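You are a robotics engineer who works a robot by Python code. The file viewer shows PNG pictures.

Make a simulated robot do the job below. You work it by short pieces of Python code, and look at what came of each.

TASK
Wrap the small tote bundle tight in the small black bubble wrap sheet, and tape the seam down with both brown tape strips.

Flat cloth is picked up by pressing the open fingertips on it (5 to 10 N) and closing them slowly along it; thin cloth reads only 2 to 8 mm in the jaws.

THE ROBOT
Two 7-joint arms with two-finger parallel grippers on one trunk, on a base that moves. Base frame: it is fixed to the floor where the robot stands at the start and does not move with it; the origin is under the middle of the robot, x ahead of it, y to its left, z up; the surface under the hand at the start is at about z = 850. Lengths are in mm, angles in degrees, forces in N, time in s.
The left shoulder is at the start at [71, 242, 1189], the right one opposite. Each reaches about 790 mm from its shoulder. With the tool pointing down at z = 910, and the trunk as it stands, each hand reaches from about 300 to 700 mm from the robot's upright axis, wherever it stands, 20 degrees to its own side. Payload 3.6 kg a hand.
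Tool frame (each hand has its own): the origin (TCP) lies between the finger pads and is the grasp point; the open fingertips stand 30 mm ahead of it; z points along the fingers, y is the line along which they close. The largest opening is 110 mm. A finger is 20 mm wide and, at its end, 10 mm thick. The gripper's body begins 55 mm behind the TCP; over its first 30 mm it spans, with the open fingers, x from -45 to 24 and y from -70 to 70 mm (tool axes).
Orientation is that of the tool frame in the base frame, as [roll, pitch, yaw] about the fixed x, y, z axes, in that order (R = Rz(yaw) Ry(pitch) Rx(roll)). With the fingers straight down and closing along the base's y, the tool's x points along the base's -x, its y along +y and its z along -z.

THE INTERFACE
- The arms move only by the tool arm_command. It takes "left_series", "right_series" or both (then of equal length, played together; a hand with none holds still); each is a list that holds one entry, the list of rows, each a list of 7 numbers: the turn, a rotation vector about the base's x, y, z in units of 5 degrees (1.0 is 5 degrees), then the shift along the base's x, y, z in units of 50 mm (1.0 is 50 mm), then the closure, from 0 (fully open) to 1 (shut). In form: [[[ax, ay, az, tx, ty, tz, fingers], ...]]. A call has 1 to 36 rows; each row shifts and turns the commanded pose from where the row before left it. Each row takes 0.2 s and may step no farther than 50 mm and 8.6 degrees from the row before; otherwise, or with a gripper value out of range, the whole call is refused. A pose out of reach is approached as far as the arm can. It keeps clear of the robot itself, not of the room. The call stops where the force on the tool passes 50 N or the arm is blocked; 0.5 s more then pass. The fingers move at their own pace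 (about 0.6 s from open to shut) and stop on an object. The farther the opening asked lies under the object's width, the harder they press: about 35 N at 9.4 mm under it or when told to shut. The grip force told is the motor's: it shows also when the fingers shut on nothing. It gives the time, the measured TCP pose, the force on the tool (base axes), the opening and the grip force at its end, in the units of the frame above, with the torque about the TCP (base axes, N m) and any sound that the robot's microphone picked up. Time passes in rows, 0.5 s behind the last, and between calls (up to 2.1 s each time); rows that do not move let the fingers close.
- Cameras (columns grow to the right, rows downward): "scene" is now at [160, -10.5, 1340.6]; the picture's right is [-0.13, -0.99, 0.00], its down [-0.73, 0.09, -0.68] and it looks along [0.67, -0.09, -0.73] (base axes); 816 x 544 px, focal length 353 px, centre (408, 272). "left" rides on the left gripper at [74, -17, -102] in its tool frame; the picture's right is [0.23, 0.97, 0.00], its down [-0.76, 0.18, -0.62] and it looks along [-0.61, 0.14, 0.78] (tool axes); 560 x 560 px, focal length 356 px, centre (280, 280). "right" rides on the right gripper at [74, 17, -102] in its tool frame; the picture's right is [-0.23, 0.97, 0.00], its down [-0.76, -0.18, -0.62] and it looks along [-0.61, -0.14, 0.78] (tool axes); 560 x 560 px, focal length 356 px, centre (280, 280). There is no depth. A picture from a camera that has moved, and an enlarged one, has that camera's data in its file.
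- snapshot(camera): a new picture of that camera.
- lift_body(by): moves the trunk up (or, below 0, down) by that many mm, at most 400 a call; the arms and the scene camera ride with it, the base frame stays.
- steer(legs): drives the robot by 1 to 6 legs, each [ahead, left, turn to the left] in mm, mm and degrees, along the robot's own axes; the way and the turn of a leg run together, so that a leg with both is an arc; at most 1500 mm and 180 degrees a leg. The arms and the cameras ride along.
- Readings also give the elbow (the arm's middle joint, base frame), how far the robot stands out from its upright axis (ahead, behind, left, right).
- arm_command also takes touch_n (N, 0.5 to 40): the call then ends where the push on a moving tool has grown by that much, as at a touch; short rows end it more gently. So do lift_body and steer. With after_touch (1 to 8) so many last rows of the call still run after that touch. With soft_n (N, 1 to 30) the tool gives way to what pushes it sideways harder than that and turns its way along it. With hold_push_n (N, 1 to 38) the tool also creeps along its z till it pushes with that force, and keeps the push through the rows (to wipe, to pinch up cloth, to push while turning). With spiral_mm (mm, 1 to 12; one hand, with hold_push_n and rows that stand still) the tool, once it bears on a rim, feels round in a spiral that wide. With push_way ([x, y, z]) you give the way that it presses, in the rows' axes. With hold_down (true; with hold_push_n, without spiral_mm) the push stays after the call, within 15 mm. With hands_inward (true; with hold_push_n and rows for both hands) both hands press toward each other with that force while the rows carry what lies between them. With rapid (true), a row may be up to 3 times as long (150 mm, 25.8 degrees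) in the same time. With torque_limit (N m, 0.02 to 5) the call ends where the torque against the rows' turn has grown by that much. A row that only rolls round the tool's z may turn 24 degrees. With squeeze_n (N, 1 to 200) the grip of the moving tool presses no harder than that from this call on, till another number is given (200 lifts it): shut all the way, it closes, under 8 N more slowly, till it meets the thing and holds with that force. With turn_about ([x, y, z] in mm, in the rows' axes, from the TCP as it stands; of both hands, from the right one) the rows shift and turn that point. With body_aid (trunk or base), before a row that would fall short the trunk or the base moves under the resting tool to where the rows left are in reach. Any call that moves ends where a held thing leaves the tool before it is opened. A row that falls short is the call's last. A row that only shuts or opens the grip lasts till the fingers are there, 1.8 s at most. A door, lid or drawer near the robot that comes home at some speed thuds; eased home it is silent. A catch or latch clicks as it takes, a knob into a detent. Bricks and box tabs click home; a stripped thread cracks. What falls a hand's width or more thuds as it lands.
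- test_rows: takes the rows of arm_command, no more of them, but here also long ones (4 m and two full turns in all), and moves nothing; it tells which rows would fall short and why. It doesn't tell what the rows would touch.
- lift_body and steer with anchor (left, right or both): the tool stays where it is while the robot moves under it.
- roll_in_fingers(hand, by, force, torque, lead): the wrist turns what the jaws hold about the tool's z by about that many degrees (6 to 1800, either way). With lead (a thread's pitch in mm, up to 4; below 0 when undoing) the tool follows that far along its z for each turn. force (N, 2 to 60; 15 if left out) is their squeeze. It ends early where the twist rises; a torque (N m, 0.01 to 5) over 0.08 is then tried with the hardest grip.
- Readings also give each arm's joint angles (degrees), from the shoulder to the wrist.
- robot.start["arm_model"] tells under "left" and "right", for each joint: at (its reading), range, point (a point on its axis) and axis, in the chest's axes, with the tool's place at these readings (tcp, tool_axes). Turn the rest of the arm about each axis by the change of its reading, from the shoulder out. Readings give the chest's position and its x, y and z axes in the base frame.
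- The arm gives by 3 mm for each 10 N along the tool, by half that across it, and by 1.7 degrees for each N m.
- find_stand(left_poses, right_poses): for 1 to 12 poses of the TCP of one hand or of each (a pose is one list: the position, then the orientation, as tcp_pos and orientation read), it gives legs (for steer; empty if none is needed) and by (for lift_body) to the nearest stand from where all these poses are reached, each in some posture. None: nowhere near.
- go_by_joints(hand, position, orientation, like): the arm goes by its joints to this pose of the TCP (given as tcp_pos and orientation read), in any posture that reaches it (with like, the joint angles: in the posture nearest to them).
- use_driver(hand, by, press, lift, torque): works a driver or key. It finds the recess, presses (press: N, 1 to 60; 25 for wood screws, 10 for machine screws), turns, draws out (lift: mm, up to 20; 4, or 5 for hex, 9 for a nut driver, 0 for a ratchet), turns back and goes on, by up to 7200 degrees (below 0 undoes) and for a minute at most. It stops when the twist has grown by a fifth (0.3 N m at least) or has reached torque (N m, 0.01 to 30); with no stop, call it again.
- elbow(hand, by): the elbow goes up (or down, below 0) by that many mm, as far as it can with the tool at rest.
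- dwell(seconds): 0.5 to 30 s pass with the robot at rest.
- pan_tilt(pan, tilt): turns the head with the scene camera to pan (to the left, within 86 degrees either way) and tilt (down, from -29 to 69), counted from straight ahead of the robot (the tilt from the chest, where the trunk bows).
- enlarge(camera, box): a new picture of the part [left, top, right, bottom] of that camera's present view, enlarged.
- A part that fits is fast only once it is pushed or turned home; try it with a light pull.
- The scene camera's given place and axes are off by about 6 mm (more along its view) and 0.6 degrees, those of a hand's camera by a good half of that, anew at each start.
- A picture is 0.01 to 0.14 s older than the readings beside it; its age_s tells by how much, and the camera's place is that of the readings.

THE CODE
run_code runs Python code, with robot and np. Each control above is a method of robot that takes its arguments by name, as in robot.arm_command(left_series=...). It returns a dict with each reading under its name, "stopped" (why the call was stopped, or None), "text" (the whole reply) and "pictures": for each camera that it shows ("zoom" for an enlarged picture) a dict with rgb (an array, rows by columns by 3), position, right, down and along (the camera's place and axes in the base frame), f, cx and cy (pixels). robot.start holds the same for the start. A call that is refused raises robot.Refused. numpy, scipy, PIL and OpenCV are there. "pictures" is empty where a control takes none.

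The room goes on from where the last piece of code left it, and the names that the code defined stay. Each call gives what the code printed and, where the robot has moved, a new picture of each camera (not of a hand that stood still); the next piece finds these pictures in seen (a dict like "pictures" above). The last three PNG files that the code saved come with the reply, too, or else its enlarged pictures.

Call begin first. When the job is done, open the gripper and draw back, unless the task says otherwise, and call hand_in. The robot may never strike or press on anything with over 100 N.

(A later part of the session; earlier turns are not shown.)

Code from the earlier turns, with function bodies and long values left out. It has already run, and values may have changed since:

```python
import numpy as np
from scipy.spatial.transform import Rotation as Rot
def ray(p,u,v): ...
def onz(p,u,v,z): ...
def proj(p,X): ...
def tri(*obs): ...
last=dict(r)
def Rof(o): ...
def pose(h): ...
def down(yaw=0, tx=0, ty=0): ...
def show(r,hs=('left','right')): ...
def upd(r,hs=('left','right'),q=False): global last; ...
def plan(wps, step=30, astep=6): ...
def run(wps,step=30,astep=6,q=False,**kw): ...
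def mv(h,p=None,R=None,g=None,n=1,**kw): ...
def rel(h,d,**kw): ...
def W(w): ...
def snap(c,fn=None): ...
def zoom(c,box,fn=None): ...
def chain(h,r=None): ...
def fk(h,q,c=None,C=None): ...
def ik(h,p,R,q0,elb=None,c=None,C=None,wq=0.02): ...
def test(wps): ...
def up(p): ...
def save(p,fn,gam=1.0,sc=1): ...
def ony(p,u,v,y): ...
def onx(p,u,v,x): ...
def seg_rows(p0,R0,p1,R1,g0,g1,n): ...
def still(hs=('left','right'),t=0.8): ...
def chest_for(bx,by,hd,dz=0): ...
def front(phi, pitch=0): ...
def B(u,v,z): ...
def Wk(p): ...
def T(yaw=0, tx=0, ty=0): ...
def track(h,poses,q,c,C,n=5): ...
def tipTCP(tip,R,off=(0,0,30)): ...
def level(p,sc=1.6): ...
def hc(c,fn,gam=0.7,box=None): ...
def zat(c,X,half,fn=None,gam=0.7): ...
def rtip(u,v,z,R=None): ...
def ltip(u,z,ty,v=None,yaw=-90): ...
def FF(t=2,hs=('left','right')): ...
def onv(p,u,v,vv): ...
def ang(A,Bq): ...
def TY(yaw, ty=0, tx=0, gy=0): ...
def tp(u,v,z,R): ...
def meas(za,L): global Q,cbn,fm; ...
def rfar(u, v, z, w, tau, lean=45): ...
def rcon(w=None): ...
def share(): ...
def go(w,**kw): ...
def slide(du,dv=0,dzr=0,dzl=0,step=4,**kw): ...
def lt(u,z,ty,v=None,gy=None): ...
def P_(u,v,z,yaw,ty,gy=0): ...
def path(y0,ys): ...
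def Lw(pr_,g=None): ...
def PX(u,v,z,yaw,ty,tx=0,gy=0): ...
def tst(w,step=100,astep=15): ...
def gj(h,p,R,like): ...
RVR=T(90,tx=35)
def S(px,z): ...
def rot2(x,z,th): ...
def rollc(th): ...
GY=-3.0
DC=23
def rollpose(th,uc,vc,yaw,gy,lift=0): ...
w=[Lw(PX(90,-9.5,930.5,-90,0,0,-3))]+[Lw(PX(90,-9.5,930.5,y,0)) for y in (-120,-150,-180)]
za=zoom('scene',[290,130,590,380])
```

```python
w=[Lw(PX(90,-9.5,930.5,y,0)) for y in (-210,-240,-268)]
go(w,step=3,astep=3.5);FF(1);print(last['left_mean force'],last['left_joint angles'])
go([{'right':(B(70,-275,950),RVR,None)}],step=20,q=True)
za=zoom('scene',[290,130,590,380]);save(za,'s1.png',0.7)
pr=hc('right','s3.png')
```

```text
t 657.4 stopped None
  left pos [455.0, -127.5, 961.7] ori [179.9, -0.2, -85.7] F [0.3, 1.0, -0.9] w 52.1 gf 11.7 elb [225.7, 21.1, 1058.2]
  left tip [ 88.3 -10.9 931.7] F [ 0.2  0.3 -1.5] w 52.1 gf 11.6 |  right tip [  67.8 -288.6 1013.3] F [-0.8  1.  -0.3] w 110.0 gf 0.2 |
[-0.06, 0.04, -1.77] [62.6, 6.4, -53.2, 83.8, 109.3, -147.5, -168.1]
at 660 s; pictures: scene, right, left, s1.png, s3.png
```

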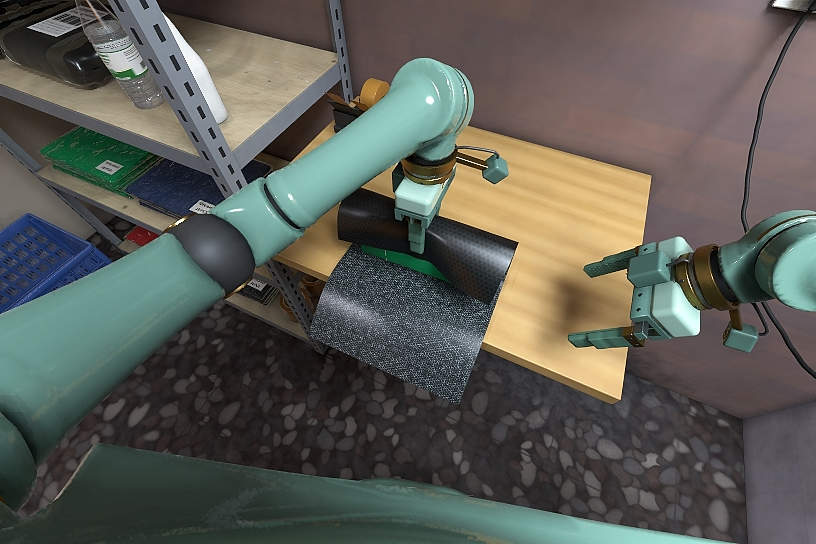

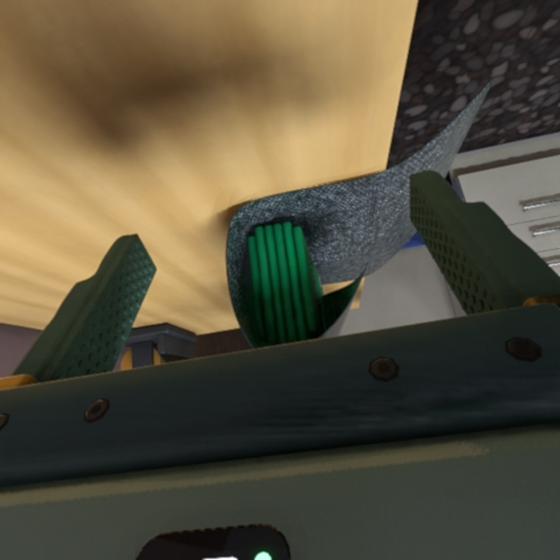

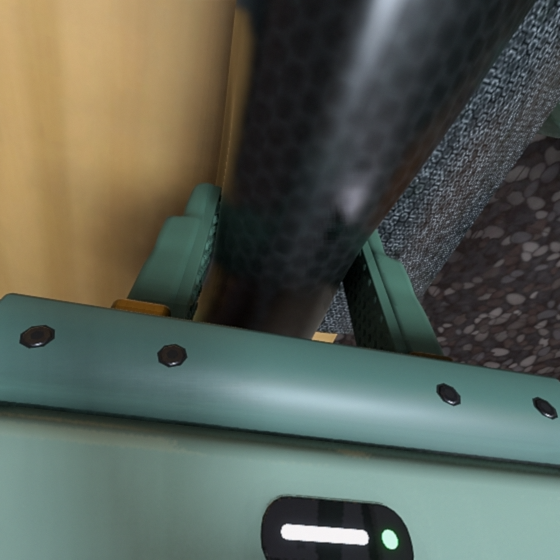

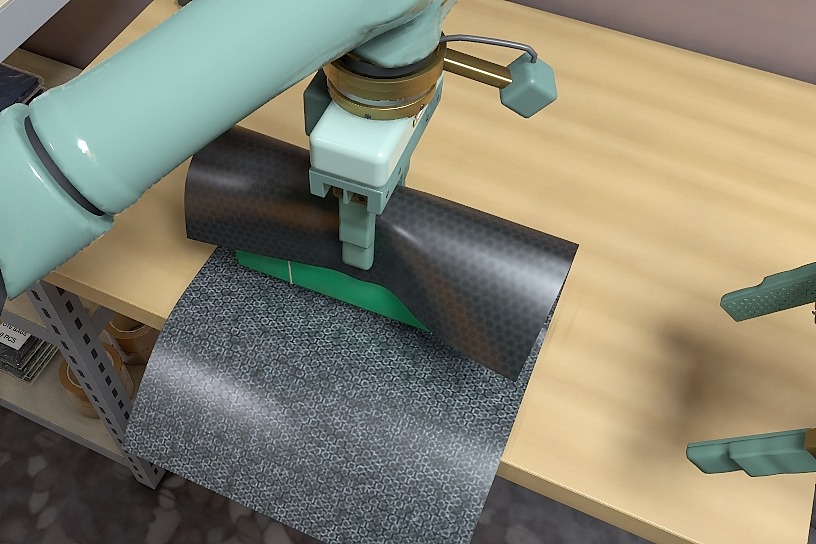

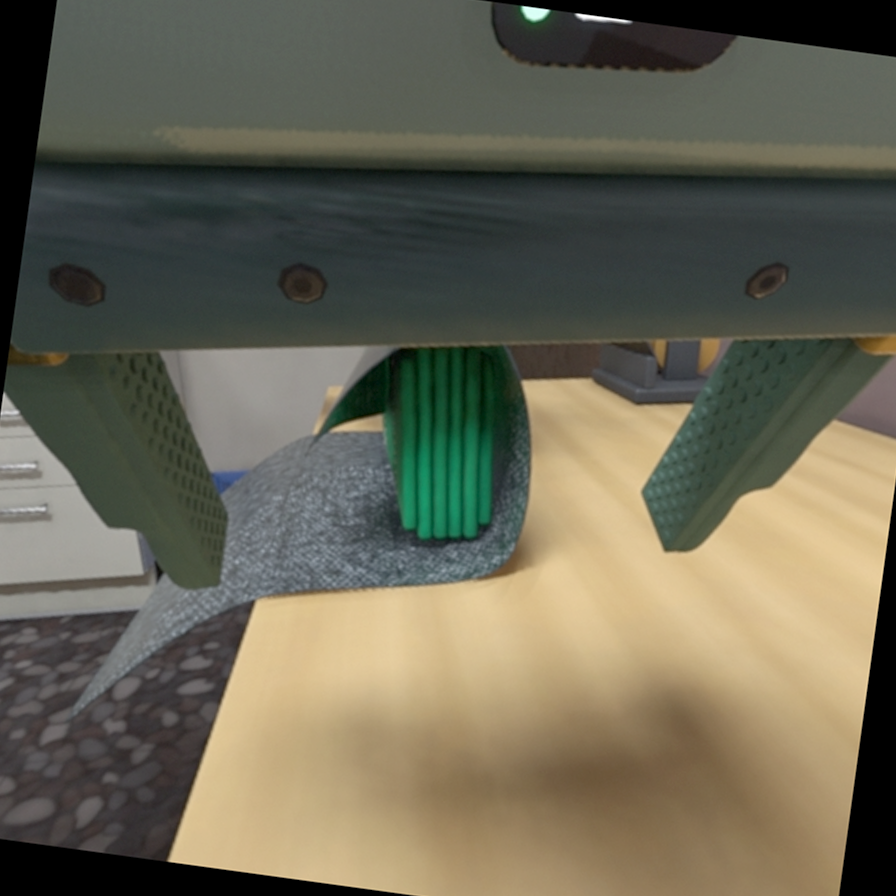

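```python
print('tuck corner',onv(pr,317,437,-150))
VC=-11
def rp2(th,uc,lift,gy):
    du,z=rollc(th);R=TY(-270,ty=-90+th,gy=gy)
    cen=B(uc+du,VC+du*np.sin(np.radians(gy)),z+lift)
    return (cen-R.apply([0,0,30+DC]),R,None)
w=[{'left':rp2(90,32,4,2),'step':4}]+[{'left':rp2(th,32,4,2)} for th in np.arange(87,29,-3)]
print(test(w+[{'left':rp2(14,11,4,0)},{'left':rp2(0,11,3.5,0)}]))
go(w,step=10,astep=4);FF(1);print(last['left_mean force'],last['left_joint angles'])
go([{'right':(B(40,-275,920),RVR,None)}],step=20,q=True)
za=zoom('scene',[290,130,590,380]);save(za,'s1.png',0.7)
pr=hc('right','s3.png')
```

```text
tuck corner [  32.9 -150.   924.4]
True
t 664.9 stopped None
  left pos [369.9, -131.0, 924.7] ori [-120.2, 0.3, -85.9] F [-0.4, 0.7, -1.1] w 52.1 gf 11.6 elb [117.7, 132.5, 1039.0]
  left tip [ 29.4 -10.2 909.7] F [-0.4  0.5 -1.5] w 52.1 gf 11.4 |  right tip [  69.7 -259.8  928.5] F [-0.3 -1.  -0.2] w 110.0 gf 0.0 |
[0.28, -0.07, -1.18] [55.4, 33.9, -94.4, 129.0, 17.1, -99.0, -155.5]
at 667 s; pictures: scene, right, left, s1.png, s3.png
```

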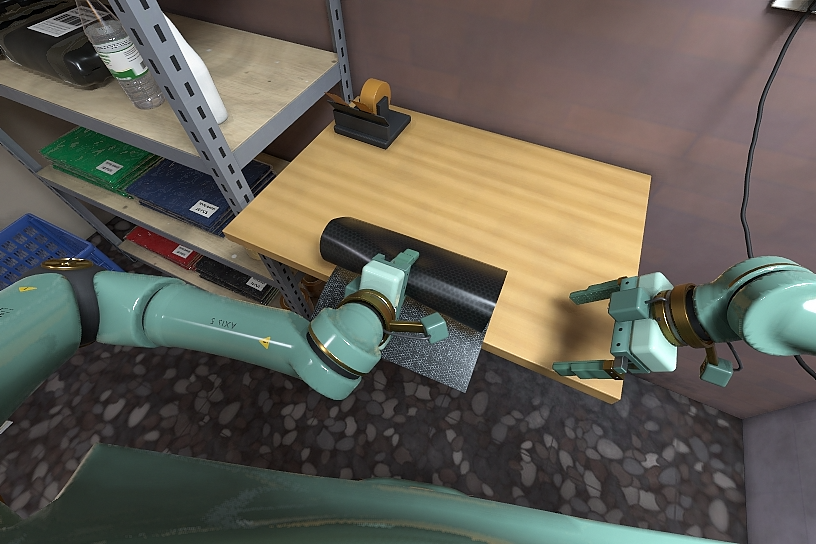

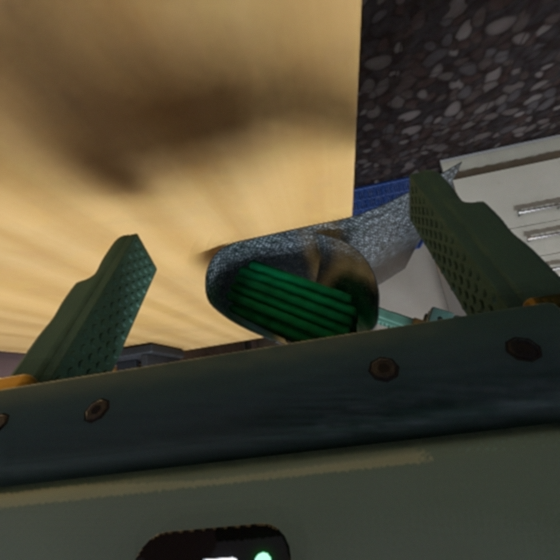

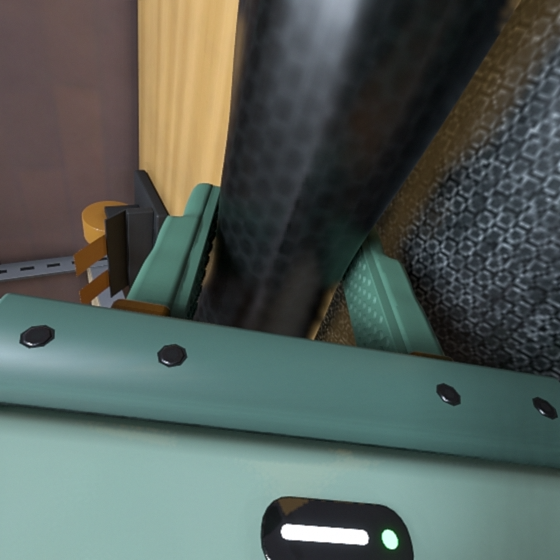

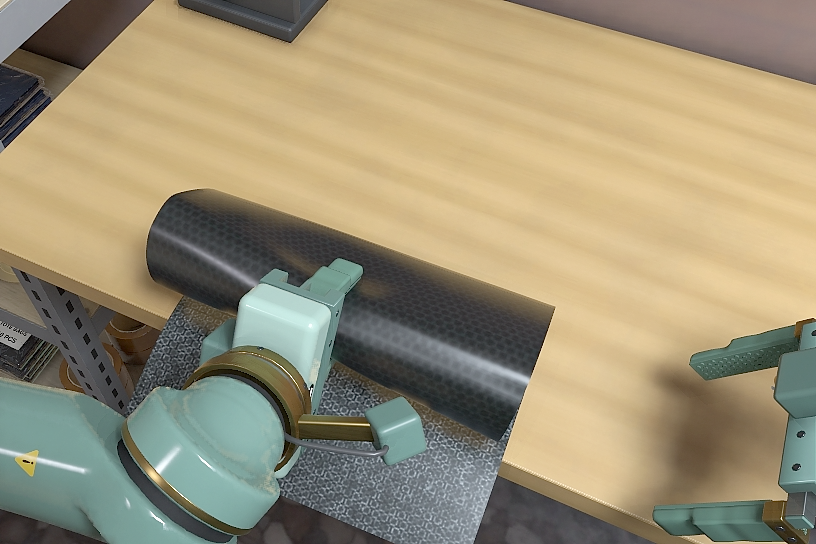

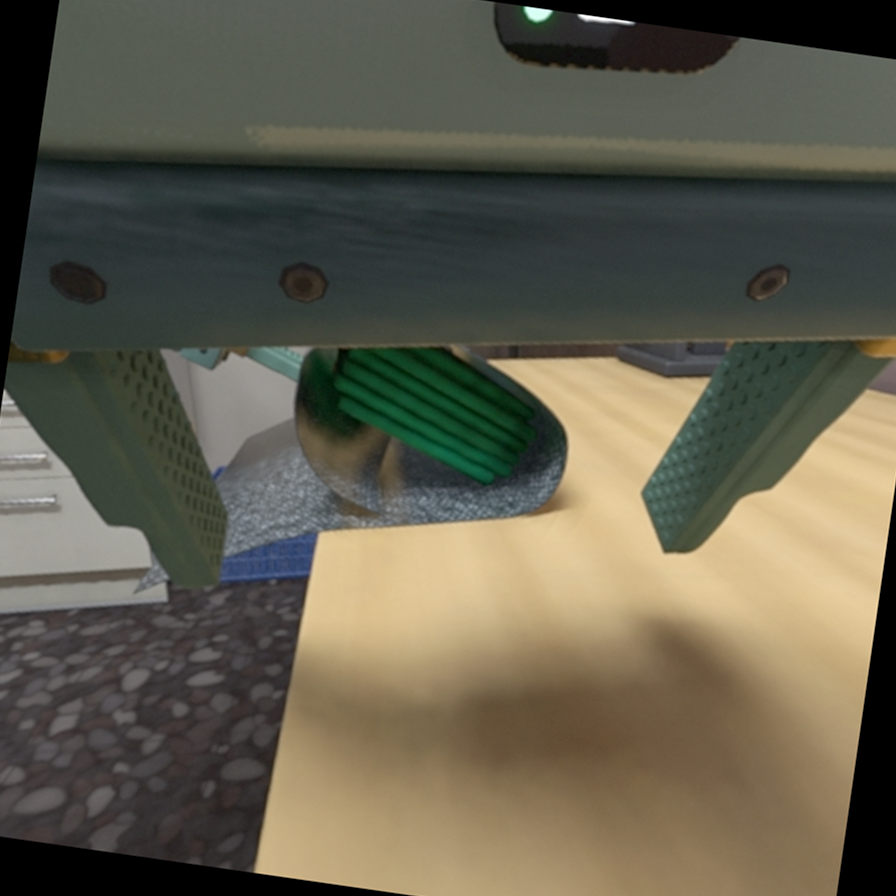

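```python
w=[{'left':rp2(24,31,4,1.5)},{'left':rp2(19,27,4,1)},{'left':rp2(15,18,4,0.5)},{'left':rp2(12,12,4,0)}]
go(w,step=3,astep=2);FF(1);print(last['left_mean force'],last['left_joint angles'])
za=zoom('scene',[290,130,590,380]);save(za,'s1.png',0.7)
pr=hc('right','s3.png')
z3=level(zoom('right',[210,160,430,380]));save(z3,'s2.png',0.6)
```

```text
t 670.7 stopped None
  left pos [332.5, -131.7, 900.9] ori [-101.8, -0.3, -87.7] F [0.8, -0.2, -2.2] w 52.4 gf 13.4 elb [81.4, 129.3, 1014.6]
  left tip [ -4.8 -10.3 894.7] F [ 0.3  0.7 -1.4] w 52.4 gf 12.5 |  right tip [  40.7 -256.8  894.3] F [ 0.2 -0.1  0.8] w 110.0 gf 0.0 |
[0.35, 0.33, -1.33] [48.3, 36.5, -106.6, 124.0, -19.5, -95.9, -142.3]
at 672 s; pictures: scene, left, s1.png, s3.png, s2.png
```

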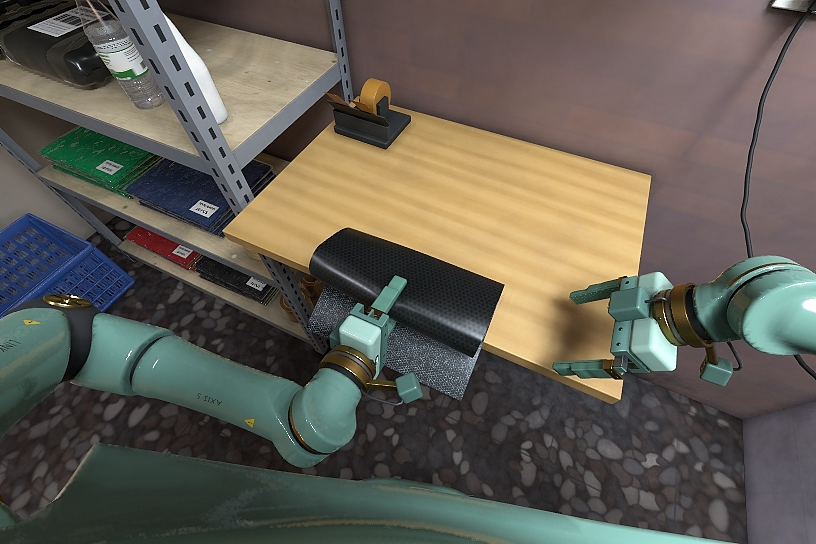

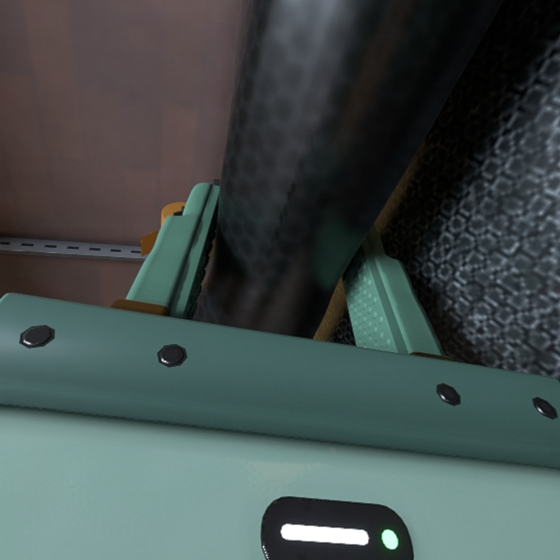

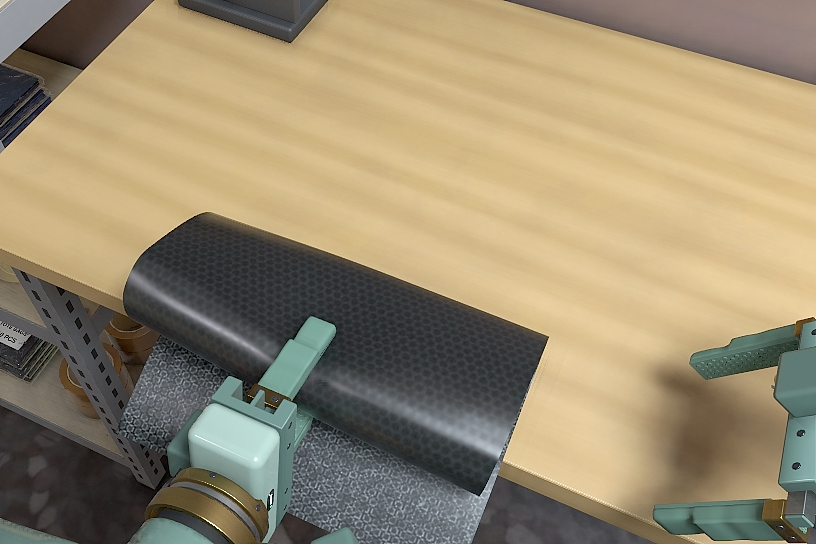

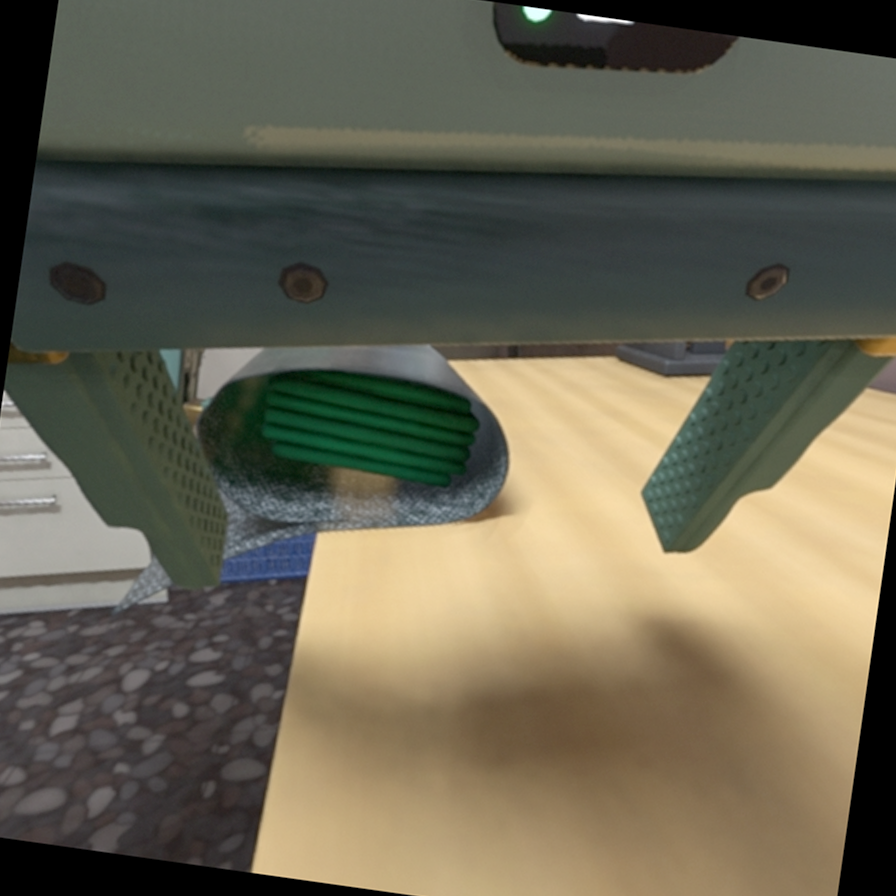

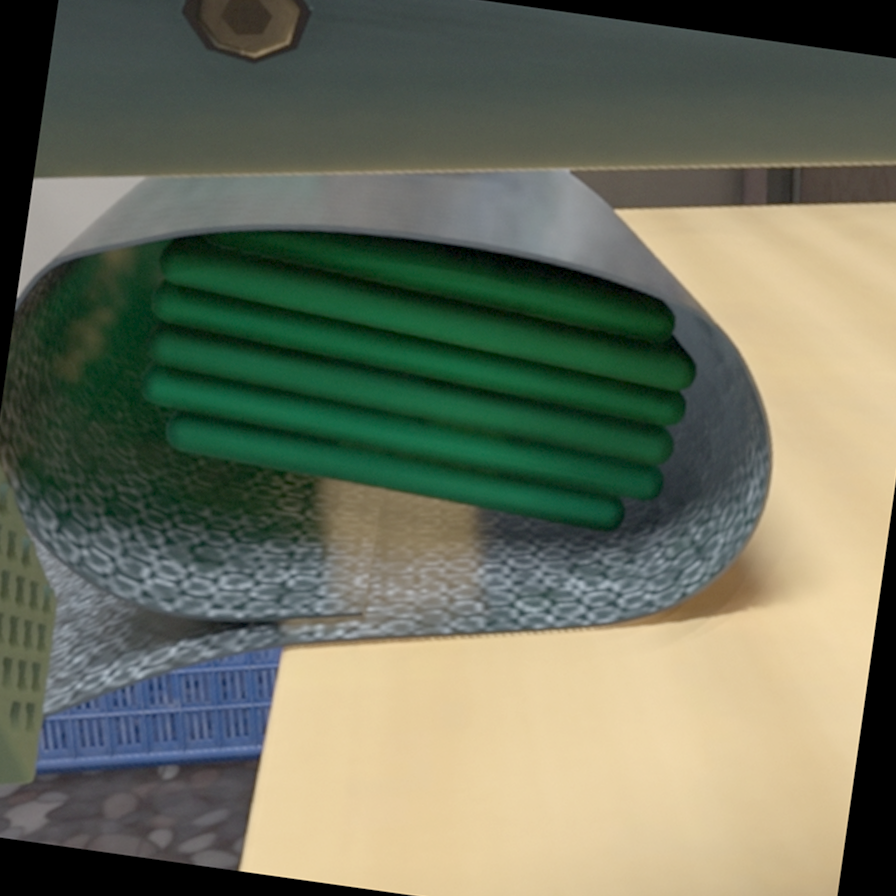

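```python
w=[{'left':rp2(8,12,3.5,0)},{'left':rp2(4,12,3.5,0)}]
go(w,step=3,astep=1.5);FF(1);print(last['left_mean force'])
r=go([{'left':rp2(0,12,3.2,0)}],step=2,astep=1,touch_n=4);FF(1);print(last['left_mean force'])
za=zoom('scene',[290,130,590,380]);save(za,'s1.png',0.7)
pl=hc('left','s3.png')
z3=level(zoom('right',[210,150,450,390]));save(z3,'s2.png',0.6)
```

```text
t 673.2 stopped None
  left pos [328.4, -132.6, 887.2] ori [-94.4, 0.0, -87.7] F [-0.1, -0.6, -0.9] w 52.5 gf 12.3 elb [77.3, 123.0, 1001.0]
  left tip [ -8.5 -11.1 884.9] F [-0.7  0.  -0.2] w 52.4 gf 12.4 |  right tip [  40.7 -256.8  894.3] F [-0.4 -0.4  0.9] w 110.0 gf 0.0 |
[-0.05, -0.1, -0.81]
t 675.7 stopped None
  left pos [325.1, -133.1, 878.9] ori [-89.8, 0.2, -87.6] F [-0.8, -0.1, -0.4] w 52.5 gf 12.1 elb [74.8, 119.4, 996.8]
  left tip [-11.8 -11.5 879. ] F [-0.3  0.8 -0.1] w 52.5 gf 12.3 |  right tip [  40.7 -256.8  894.3] F [1.  0.6 0. ] w 110.0 gf 0.1 |
[0.13, 0.14, -0.49]
at 677 s; pictures: scene, left, s1.png, s3.png, s2.png
```

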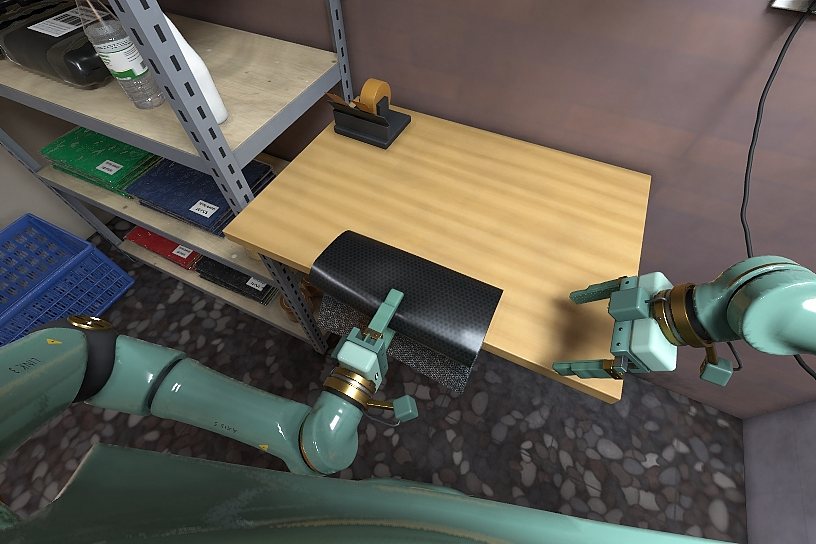

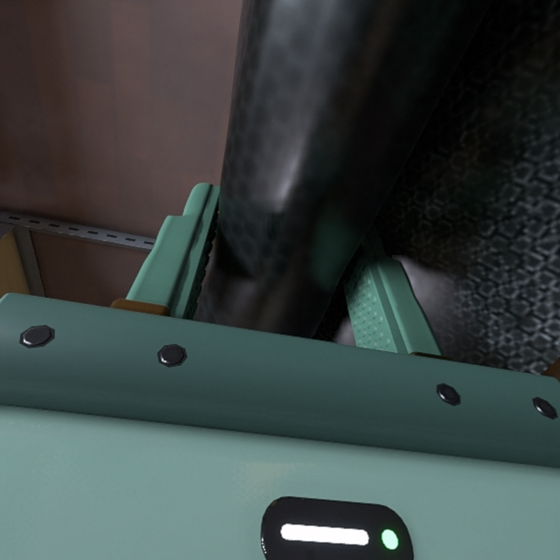

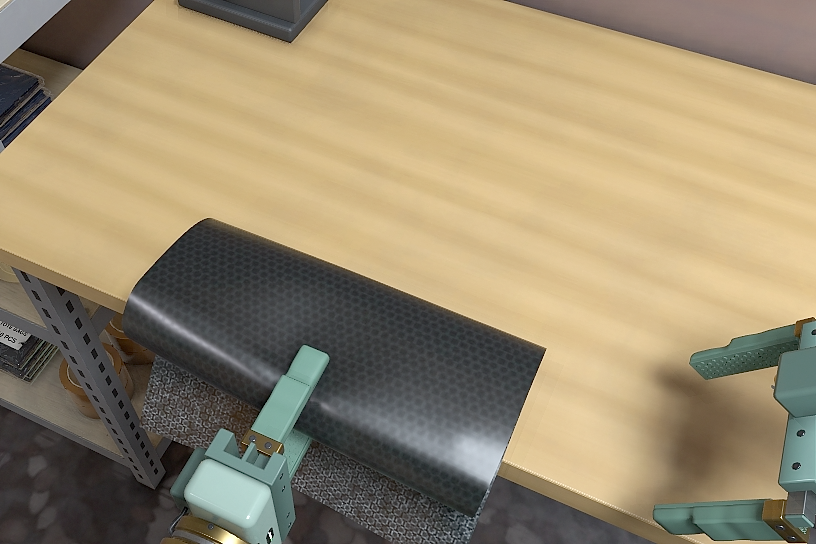

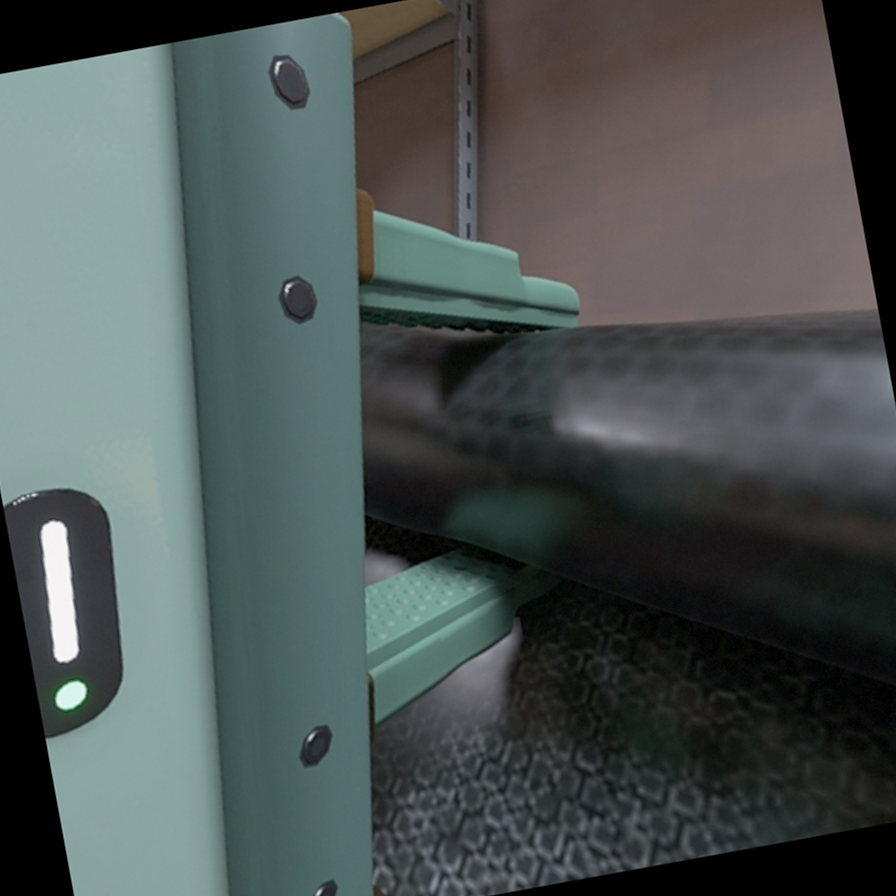

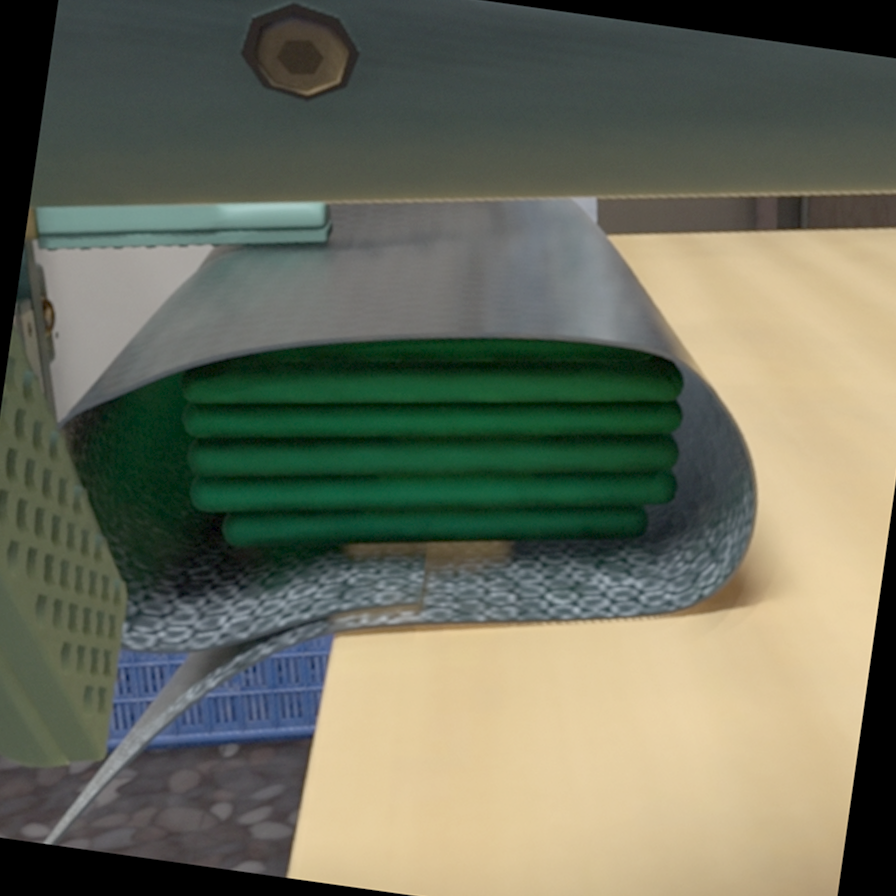

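```python
for n,px in dict(farface=(682,400),nearface=(184,400),botfar=(645,530),botnear=(228,540)).items(): print(n,onv(z3,*px,-118))
for n,px in dict(Ufar=(757,495),top=(470,338),tuck=(424,610),tableedge=(331,633),tailcorner=(47,843)).items(): print(n,onv(z3,*px,-148))
def chest2(bx,by,hd,dz):
    c0=np.array(last['chest position']);C0=np.array(last['chest axes']);x,y,h=last['robot x, y, heading']
    Q=Rot.from_euler('z',hd-h,degrees=True).as_matrix()
    return np.array([bx,by,dz])+Q@(c0-[x,y,0]),C0@Q.T
def tapepose(y,yaw,back=0):
    R=down(yaw,0,-37);return (tipTCP(np.array([681,y,961.])-R.apply([0,0,back]),R),R)
qL=np.array([28,42,-97,117,-55,-84,42.]);qR=np.array(last['right_joint angles'])
def evalstand(bx,by,hd,dz,VP,pr_=False):
    c,C=chest2(bx,by,hd,dz);res={}
    fold=[P_(-60,VP+12,850,-90,-72),P_(-20,VP+12,855,-90,-72),P_(-8,VP+12,880,-90,-58),P_(12,VP+12,906,-90,-42),P_(38,VP+12,924,-90,-22),P_(60,VP+12,930,-90,-5),P_(75,VP+12,912,-90,25)]
    res['fold']=track('left',fold,qL,c,C,n=2)
    tp1=[P_(60,VP+60,1000,-90,-20),tapepose(126,-90,60),tapepose(126,-90),P_(60,VP+50,915,-90,-65),P_(60,VP-60,915,-90,-65)]
    res['tape-90']=track('left',tp1,[65,20,-70,100,90,-115,0],c,C,n=3)
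    tp2=[P_(60,VP+60,1000,-270,-25),tapepose(188,-270,60),tapepose(188,-270),P_(60,VP+50,915,-270,-65),P_(60,VP-60,915,-270,-65)]
    res['tape+90']=track('left',tp2,[64,29,-77,121,71,-109,-169],c,C,n=3)
    R=T(90,tx=45);rp=[(rtip(20,VP-10,906,R),R),(rtip(130,VP-15,906,R),R),(rtip(70,VP-100,906,R),R)]
    res['right']=track('right',rp,qR,c,C,n=3)
    if pr_:
        for k,v in res.items():
            print(k)
            for (q,e,ep,ea,m) in v: print('  ',q.round(0),e.round(0),ep,ea,round(m))
    return {k:(round(min(x[4] for x in v)),max(x[2] for x in v)) for k,v in res.items()}
for st in [(0,-327,19.5,0,-10),(0,-290,10,0,-10),(0,-290,10,40,-10),(20,-270,15,30,0),(10,-250,15,30,40),(0,-250,10,40,40)]:
    print(st,evalstand(*st))
```

```text
farface [  73.8 -118.   882.6]
nearface [ -30.2 -118.   886.8]
botfar [  65.7 -118.   852.9]
botnear [ -24.2 -118.   855.6]
Ufar [  83.8 -148.   870.7]
top [  28.  -148.   904.5]
tuck [  17.1 -148.   850.1]
tableedge [  -1.1 -148.   846.4]
tailcorner [ -59.3 -148.   804.6]
(0, -327, 19.5, 0, -10) {'fold': (12, 0.0), 'tape-90': (9, 6.6), 'tape+90': (1, 202.9), 'right': (30, 0.0)}
(0, -290, 10, 0, -10) {'fold': (7, 0.0), 'tape-90': (12, 0.0), 'tape+90': (1, 27.1), 'right': (36, 0.0)}
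(0, -290, 10, 40, -10) {'fold': (12, 0.0), 'tape-90': (19, 0.0), 'tape+90': (1, 18.1), 'right': (40, 0.0)}
(20, -270, 15, 30, 0) {'fold': (11, 0.0), 'tape-90': (18, 0.0), 'tape+90': (1, 18.2), 'right': (29, 0.0)}
(10, -250, 15, 30, 40) {'fold': (11, 0.0), 'tape-90': (18, 0.0), 'tape+90': (1, 19.5), 'right': (33, 0.0)}
(0, -250, 10, 40, 40) {'fold': (11, 0.0), 'tape-90': (18, 0.0), 'tape+90': (1, 17.6), 'right': (41, 0.0)}
at 677 s; pictures: none, as the robot has not moved
```

```python
print('left fingertip seen',onv(z3,330,238,-21.5))
a=S((207,218),893);b=S((545,349),893);print('far silhouette',a,b,ang(b,a)-90)
a=S((125,312),885);b=S((477,515),885);print('near silhouette',a,b,ang(b,a)-90)
s=snap('scene')
for px in [(228,165),(236,172),(339,62),(340,80),(270,160)]: print(px,ony(s,*px,275))
zz=zoom('scene',[190,20,430,180]);save(zz,'s1.png',0.7)
```

```text
left fingertip seen [ -6.5 -21.5 905.5]
far silhouette [ 76.2 128.7 893. ] [  74.3 -151.1  893. ] -0.37999999999999545
near silhouette [-23.9 141.  885. ] [ -57.3 -148.5  885. ] -6.569999999999993
(228, 165) [441.8 275.  927.2]
(236, 172) [450.  275.  904.6]
(339, 62) [816.7 275.  953.8]
(340, 80) [809.9 275.  915.4]
(270, 160) [534.2 275.  873.9]
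at 677 s; pictures: s1.png
```

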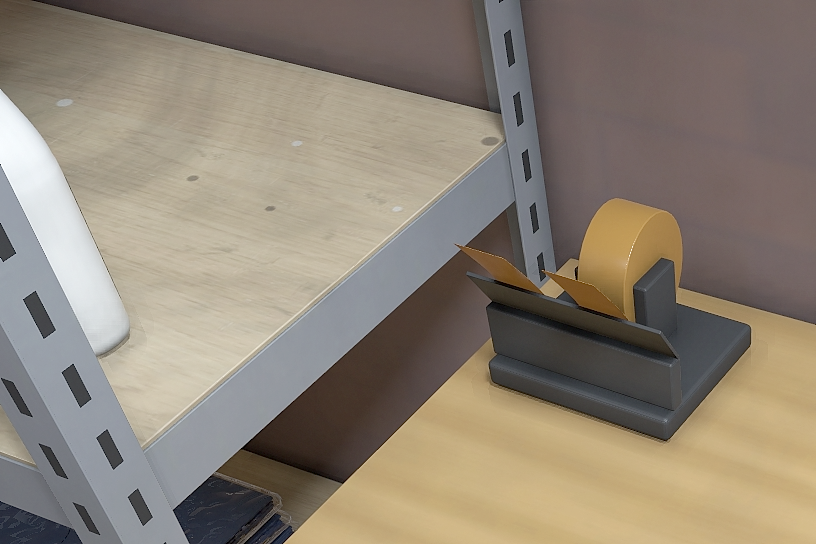

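```python
zz=zoom('scene',[295,215,525,400]);save(zz,'s1.png',0.55)
a=S((128,338),872);b=S((477,515),872);print('near silhouette',a,b,ang(b,a)-90)
print('bottle',onz(s,222,122,950),onz(s,160,105,950))
```

```text
near silhouette [-36.6 133.2 872. ] [ -52.2 -148.7  872. ] -3.1700000000000017
bottle [516.3 349.3 950. ] [500.9 505.9 950. ]
at 677 s; pictures: s1.png
```

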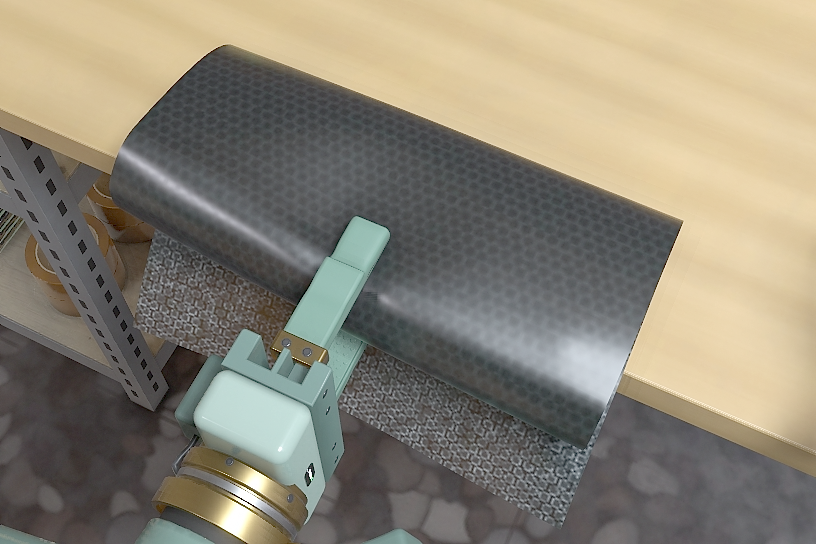

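```python
RP=T(180)
w=[{'right':(B(70,-260,1010),T(120,tx=15),None)},{'right':(B(125,-11,1000),RP,W(110))},{'right':(B(112,-11,893),RP,None)}]
go(w,step=20)
FF(1);print(last['right_joint angles'])
za=zoom('scene',[290,130,590,380]);save(za,'s1.png',0.7)
pr=hc('right','s3.png')
```

```text
t 682.4 stopped None
  right pos [478.5, -126.9, 892.1] ori [180.0, -0.2, 2.5] F [-0.2, -0.3, -0.4] w 110.0 gf 0.0 elb [411.2, -402.3, 1127.9]
  left tip [-11.8 -11.3 878.9] F [ 0.6  0.5 -0.1] w 52.4 gf 12.3 |  right tip [112.  -11.6 862.2] F [0.2 0.7 0.3] w 110.0 gf 0.1 |
[79.8, -0.1, -89.9, 61.3, 104.9, -98.5, -70.0]
at 683 s; pictures: scene, right, s1.png, s3.png
```

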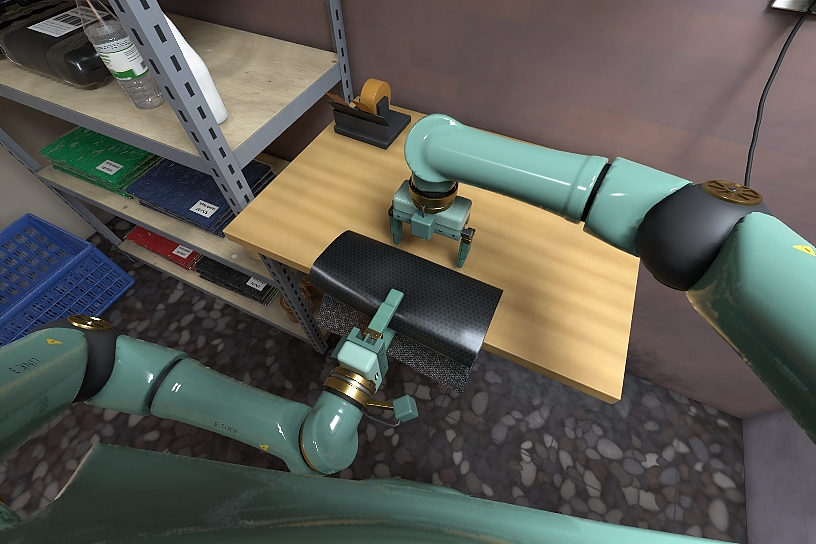

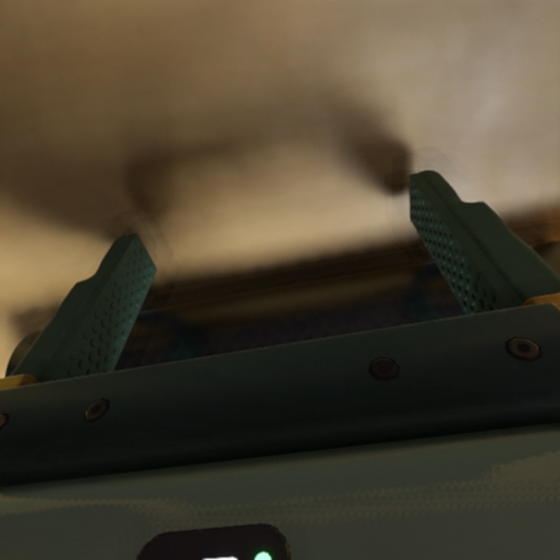

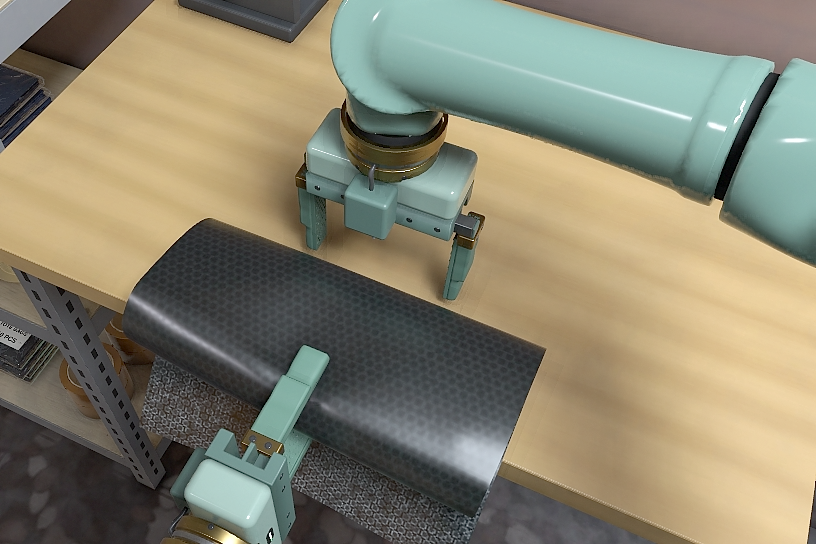

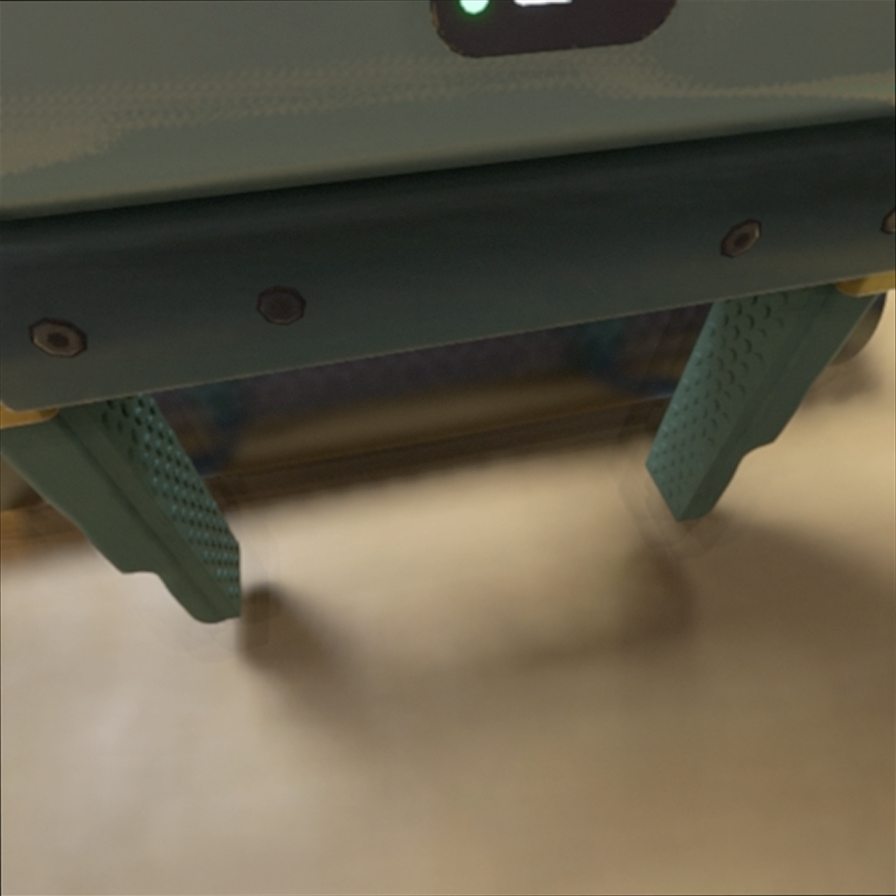

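```python
for u in (94,88,85,82,79,76):
    r=mv('right',B(u,-11,893),RP,None,step=2,q=True)
    f=FF(0.8);print('   ',u,last['left_mean force'],last['right_mean force'],last['right_moment'])
    if last['right_mean force'][0]>8: break
za=zoom('scene',[290,130,590,380]);save(za,'s1.png',0.7)
pl=hc('left','s2.png')
```

```text
left tip [-11.8 -11.3 878.9] F [ 0.3 -0.2 -0.7] w 52.4 gf 12.0 |  right tip [ 94.1  -9.8 863. ] F [-0.8 -0.4  0.9] w 110.0 gf 0.1 |
    94 [0.14, -0.03, -0.22] [0.1, -0.19, 0.34] [0.0, 0.0, -0.01]
  left tip [-11.9 -11.3 878.9] F [-0.9 -1.2  0.7] w 52.4 gf 11.7 |  right tip [ 87.5 -12.1 862.4] F [ 0.7 -0.   0.9] w 110.0 gf 0.0 |
    88 [-0.1, -0.04, -0.69] [-0.07, 0.06, 0.18] [-0.02, -0.01, 0.0]
  left tip [-12.  -11.3 878.9] F [-0.4 -0.1 -0.4] w 52.4 gf 12.5 |  right tip [ 86.4 -10.4 862.9] F [ 1.2 -0.5  0.3] w 110.0 gf 0.0 |
    85 [-0.26, -0.08, -0.6] [0.55, 0.01, -0.14] [-0.01, 0.01, 0.01]
  left tip [-12.2 -11.  879.2] F [-4.9  0.4 -1.8] w 52.3 gf 11.5 |  right tip [ 82.4 -12.  863.3] F [ 4.1 -0.6  0.7] w 110.0 gf 0.1 |
    82 [-4.27, -0.17, -1.51] [4.21, 0.17, 1.07] [-0.02, 0.0, 0.0]
  left tip [-12.9 -12.1 878. ] F [-5.5  0.5 -1.6] w 52.0 gf 11.0 |  right tip [ 81.1 -11.6 863.9] F [5.9 0.5 1.3] w 110.0 gf 0.0 |
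    79 [-5.08, -0.69, -2.04] [5.57, 0.75, 1.34] [0.0, -0.03, -0.04]
  left tip [-13.3 -12.  877.8] F [-5.7  0.1 -1.7] w 52.1 gf 11.5 |  right tip [ 74.5  -9.3 862.5] F [ 6.3 -1.1  1.5] w 109.9 gf 0.1 |
    76 [-6.03, 0.44, -1.88] [6.32, -0.19, 1.99] [-0.03, -0.01, 0.06]
at 695 s; pictures: scene, right, s1.png, s2.png
```

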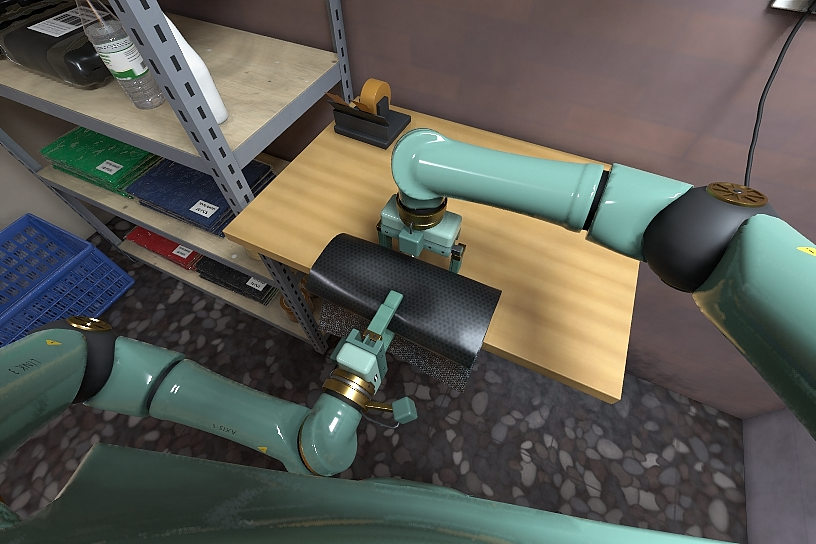

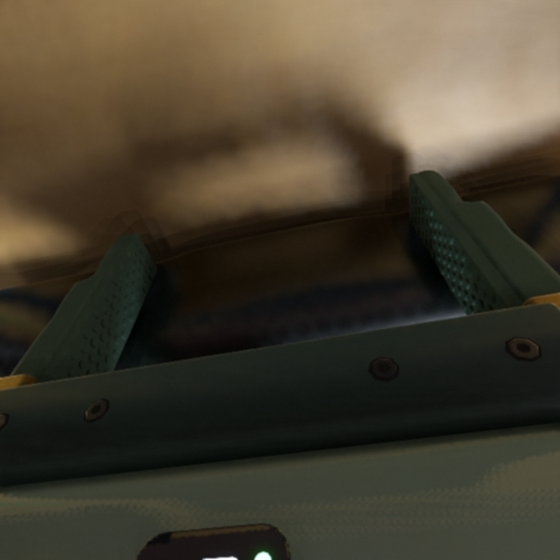

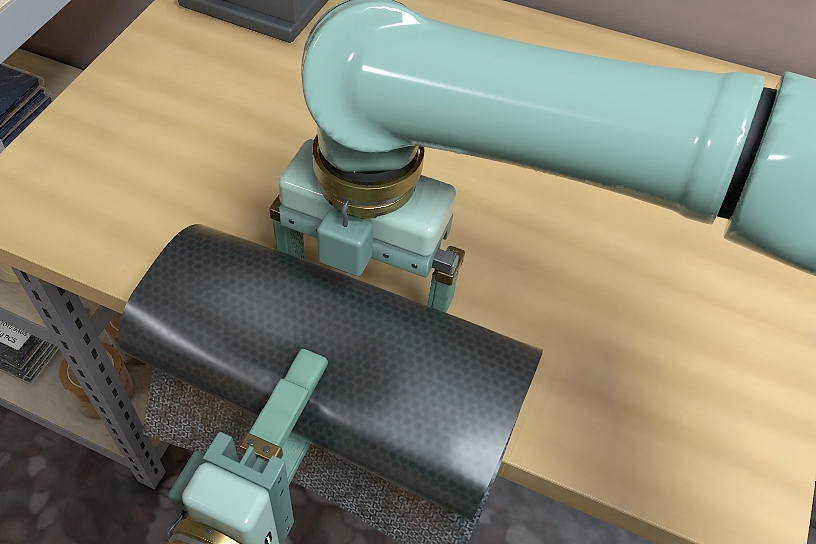

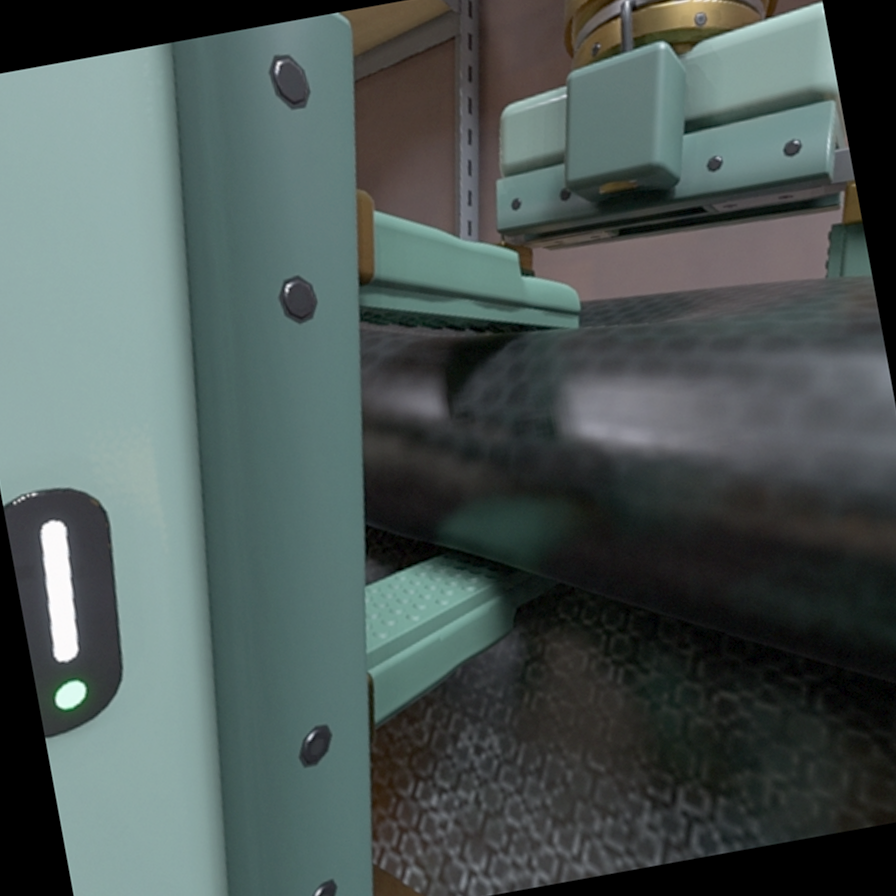

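```python
for u in (72,70,68):
    r=mv('right',B(u,-11,893),RP,None,step=1.5,q=True)
    f=FF(0.8);print('   ',u,last['left_mean force'],last['right_mean force'],last['right_moment'])
    if last['right_mean force'][0]>8: break
za=zoom('scene',[290,130,590,380]);save(za,'s1.png',0.7)
pl=hc('left','s2.png')
```

```text
left tip [-13.3 -12.3 877.9] F [-6.2 -0.3 -2.5] w 52.1 gf 11.8 |  right tip [ 72.  -11.6 863.5] F [5.1 0.5 1.5] w 109.9 gf 0.1 |
    72 [-5.95, -0.76, -1.65] [6.51, 0.61, 1.42] [0.02, -0.03, -0.07]
  left tip [-13.3 -12.2 877.9] F [-6.1 -0.4 -2.4] w 52.1 gf 11.9 |  right tip [ 70.5 -10.4 862.7] F [ 6.7 -0.1  1.2] w 109.9 gf 0.1 |
    70 [-6.01, -0.51, -1.72] [6.66, 0.62, 1.54] [0.03, -0.01, -0.02]
  left tip [-14.4 -14.1 877.8] F [-8.2 -1.3 -1.9] w 52.1 gf 11.8 |  right tip [ 67.8 -10.1 863.8] F [6.7 0.6 2.5] w 109.9 gf 0.1 |
    68 [-7.07, -1.08, -1.85] [7.48, 1.49, 1.73] [0.02, -0.03, -0.12]
at 700 s; pictures: scene, right, s1.png, s2.png
```

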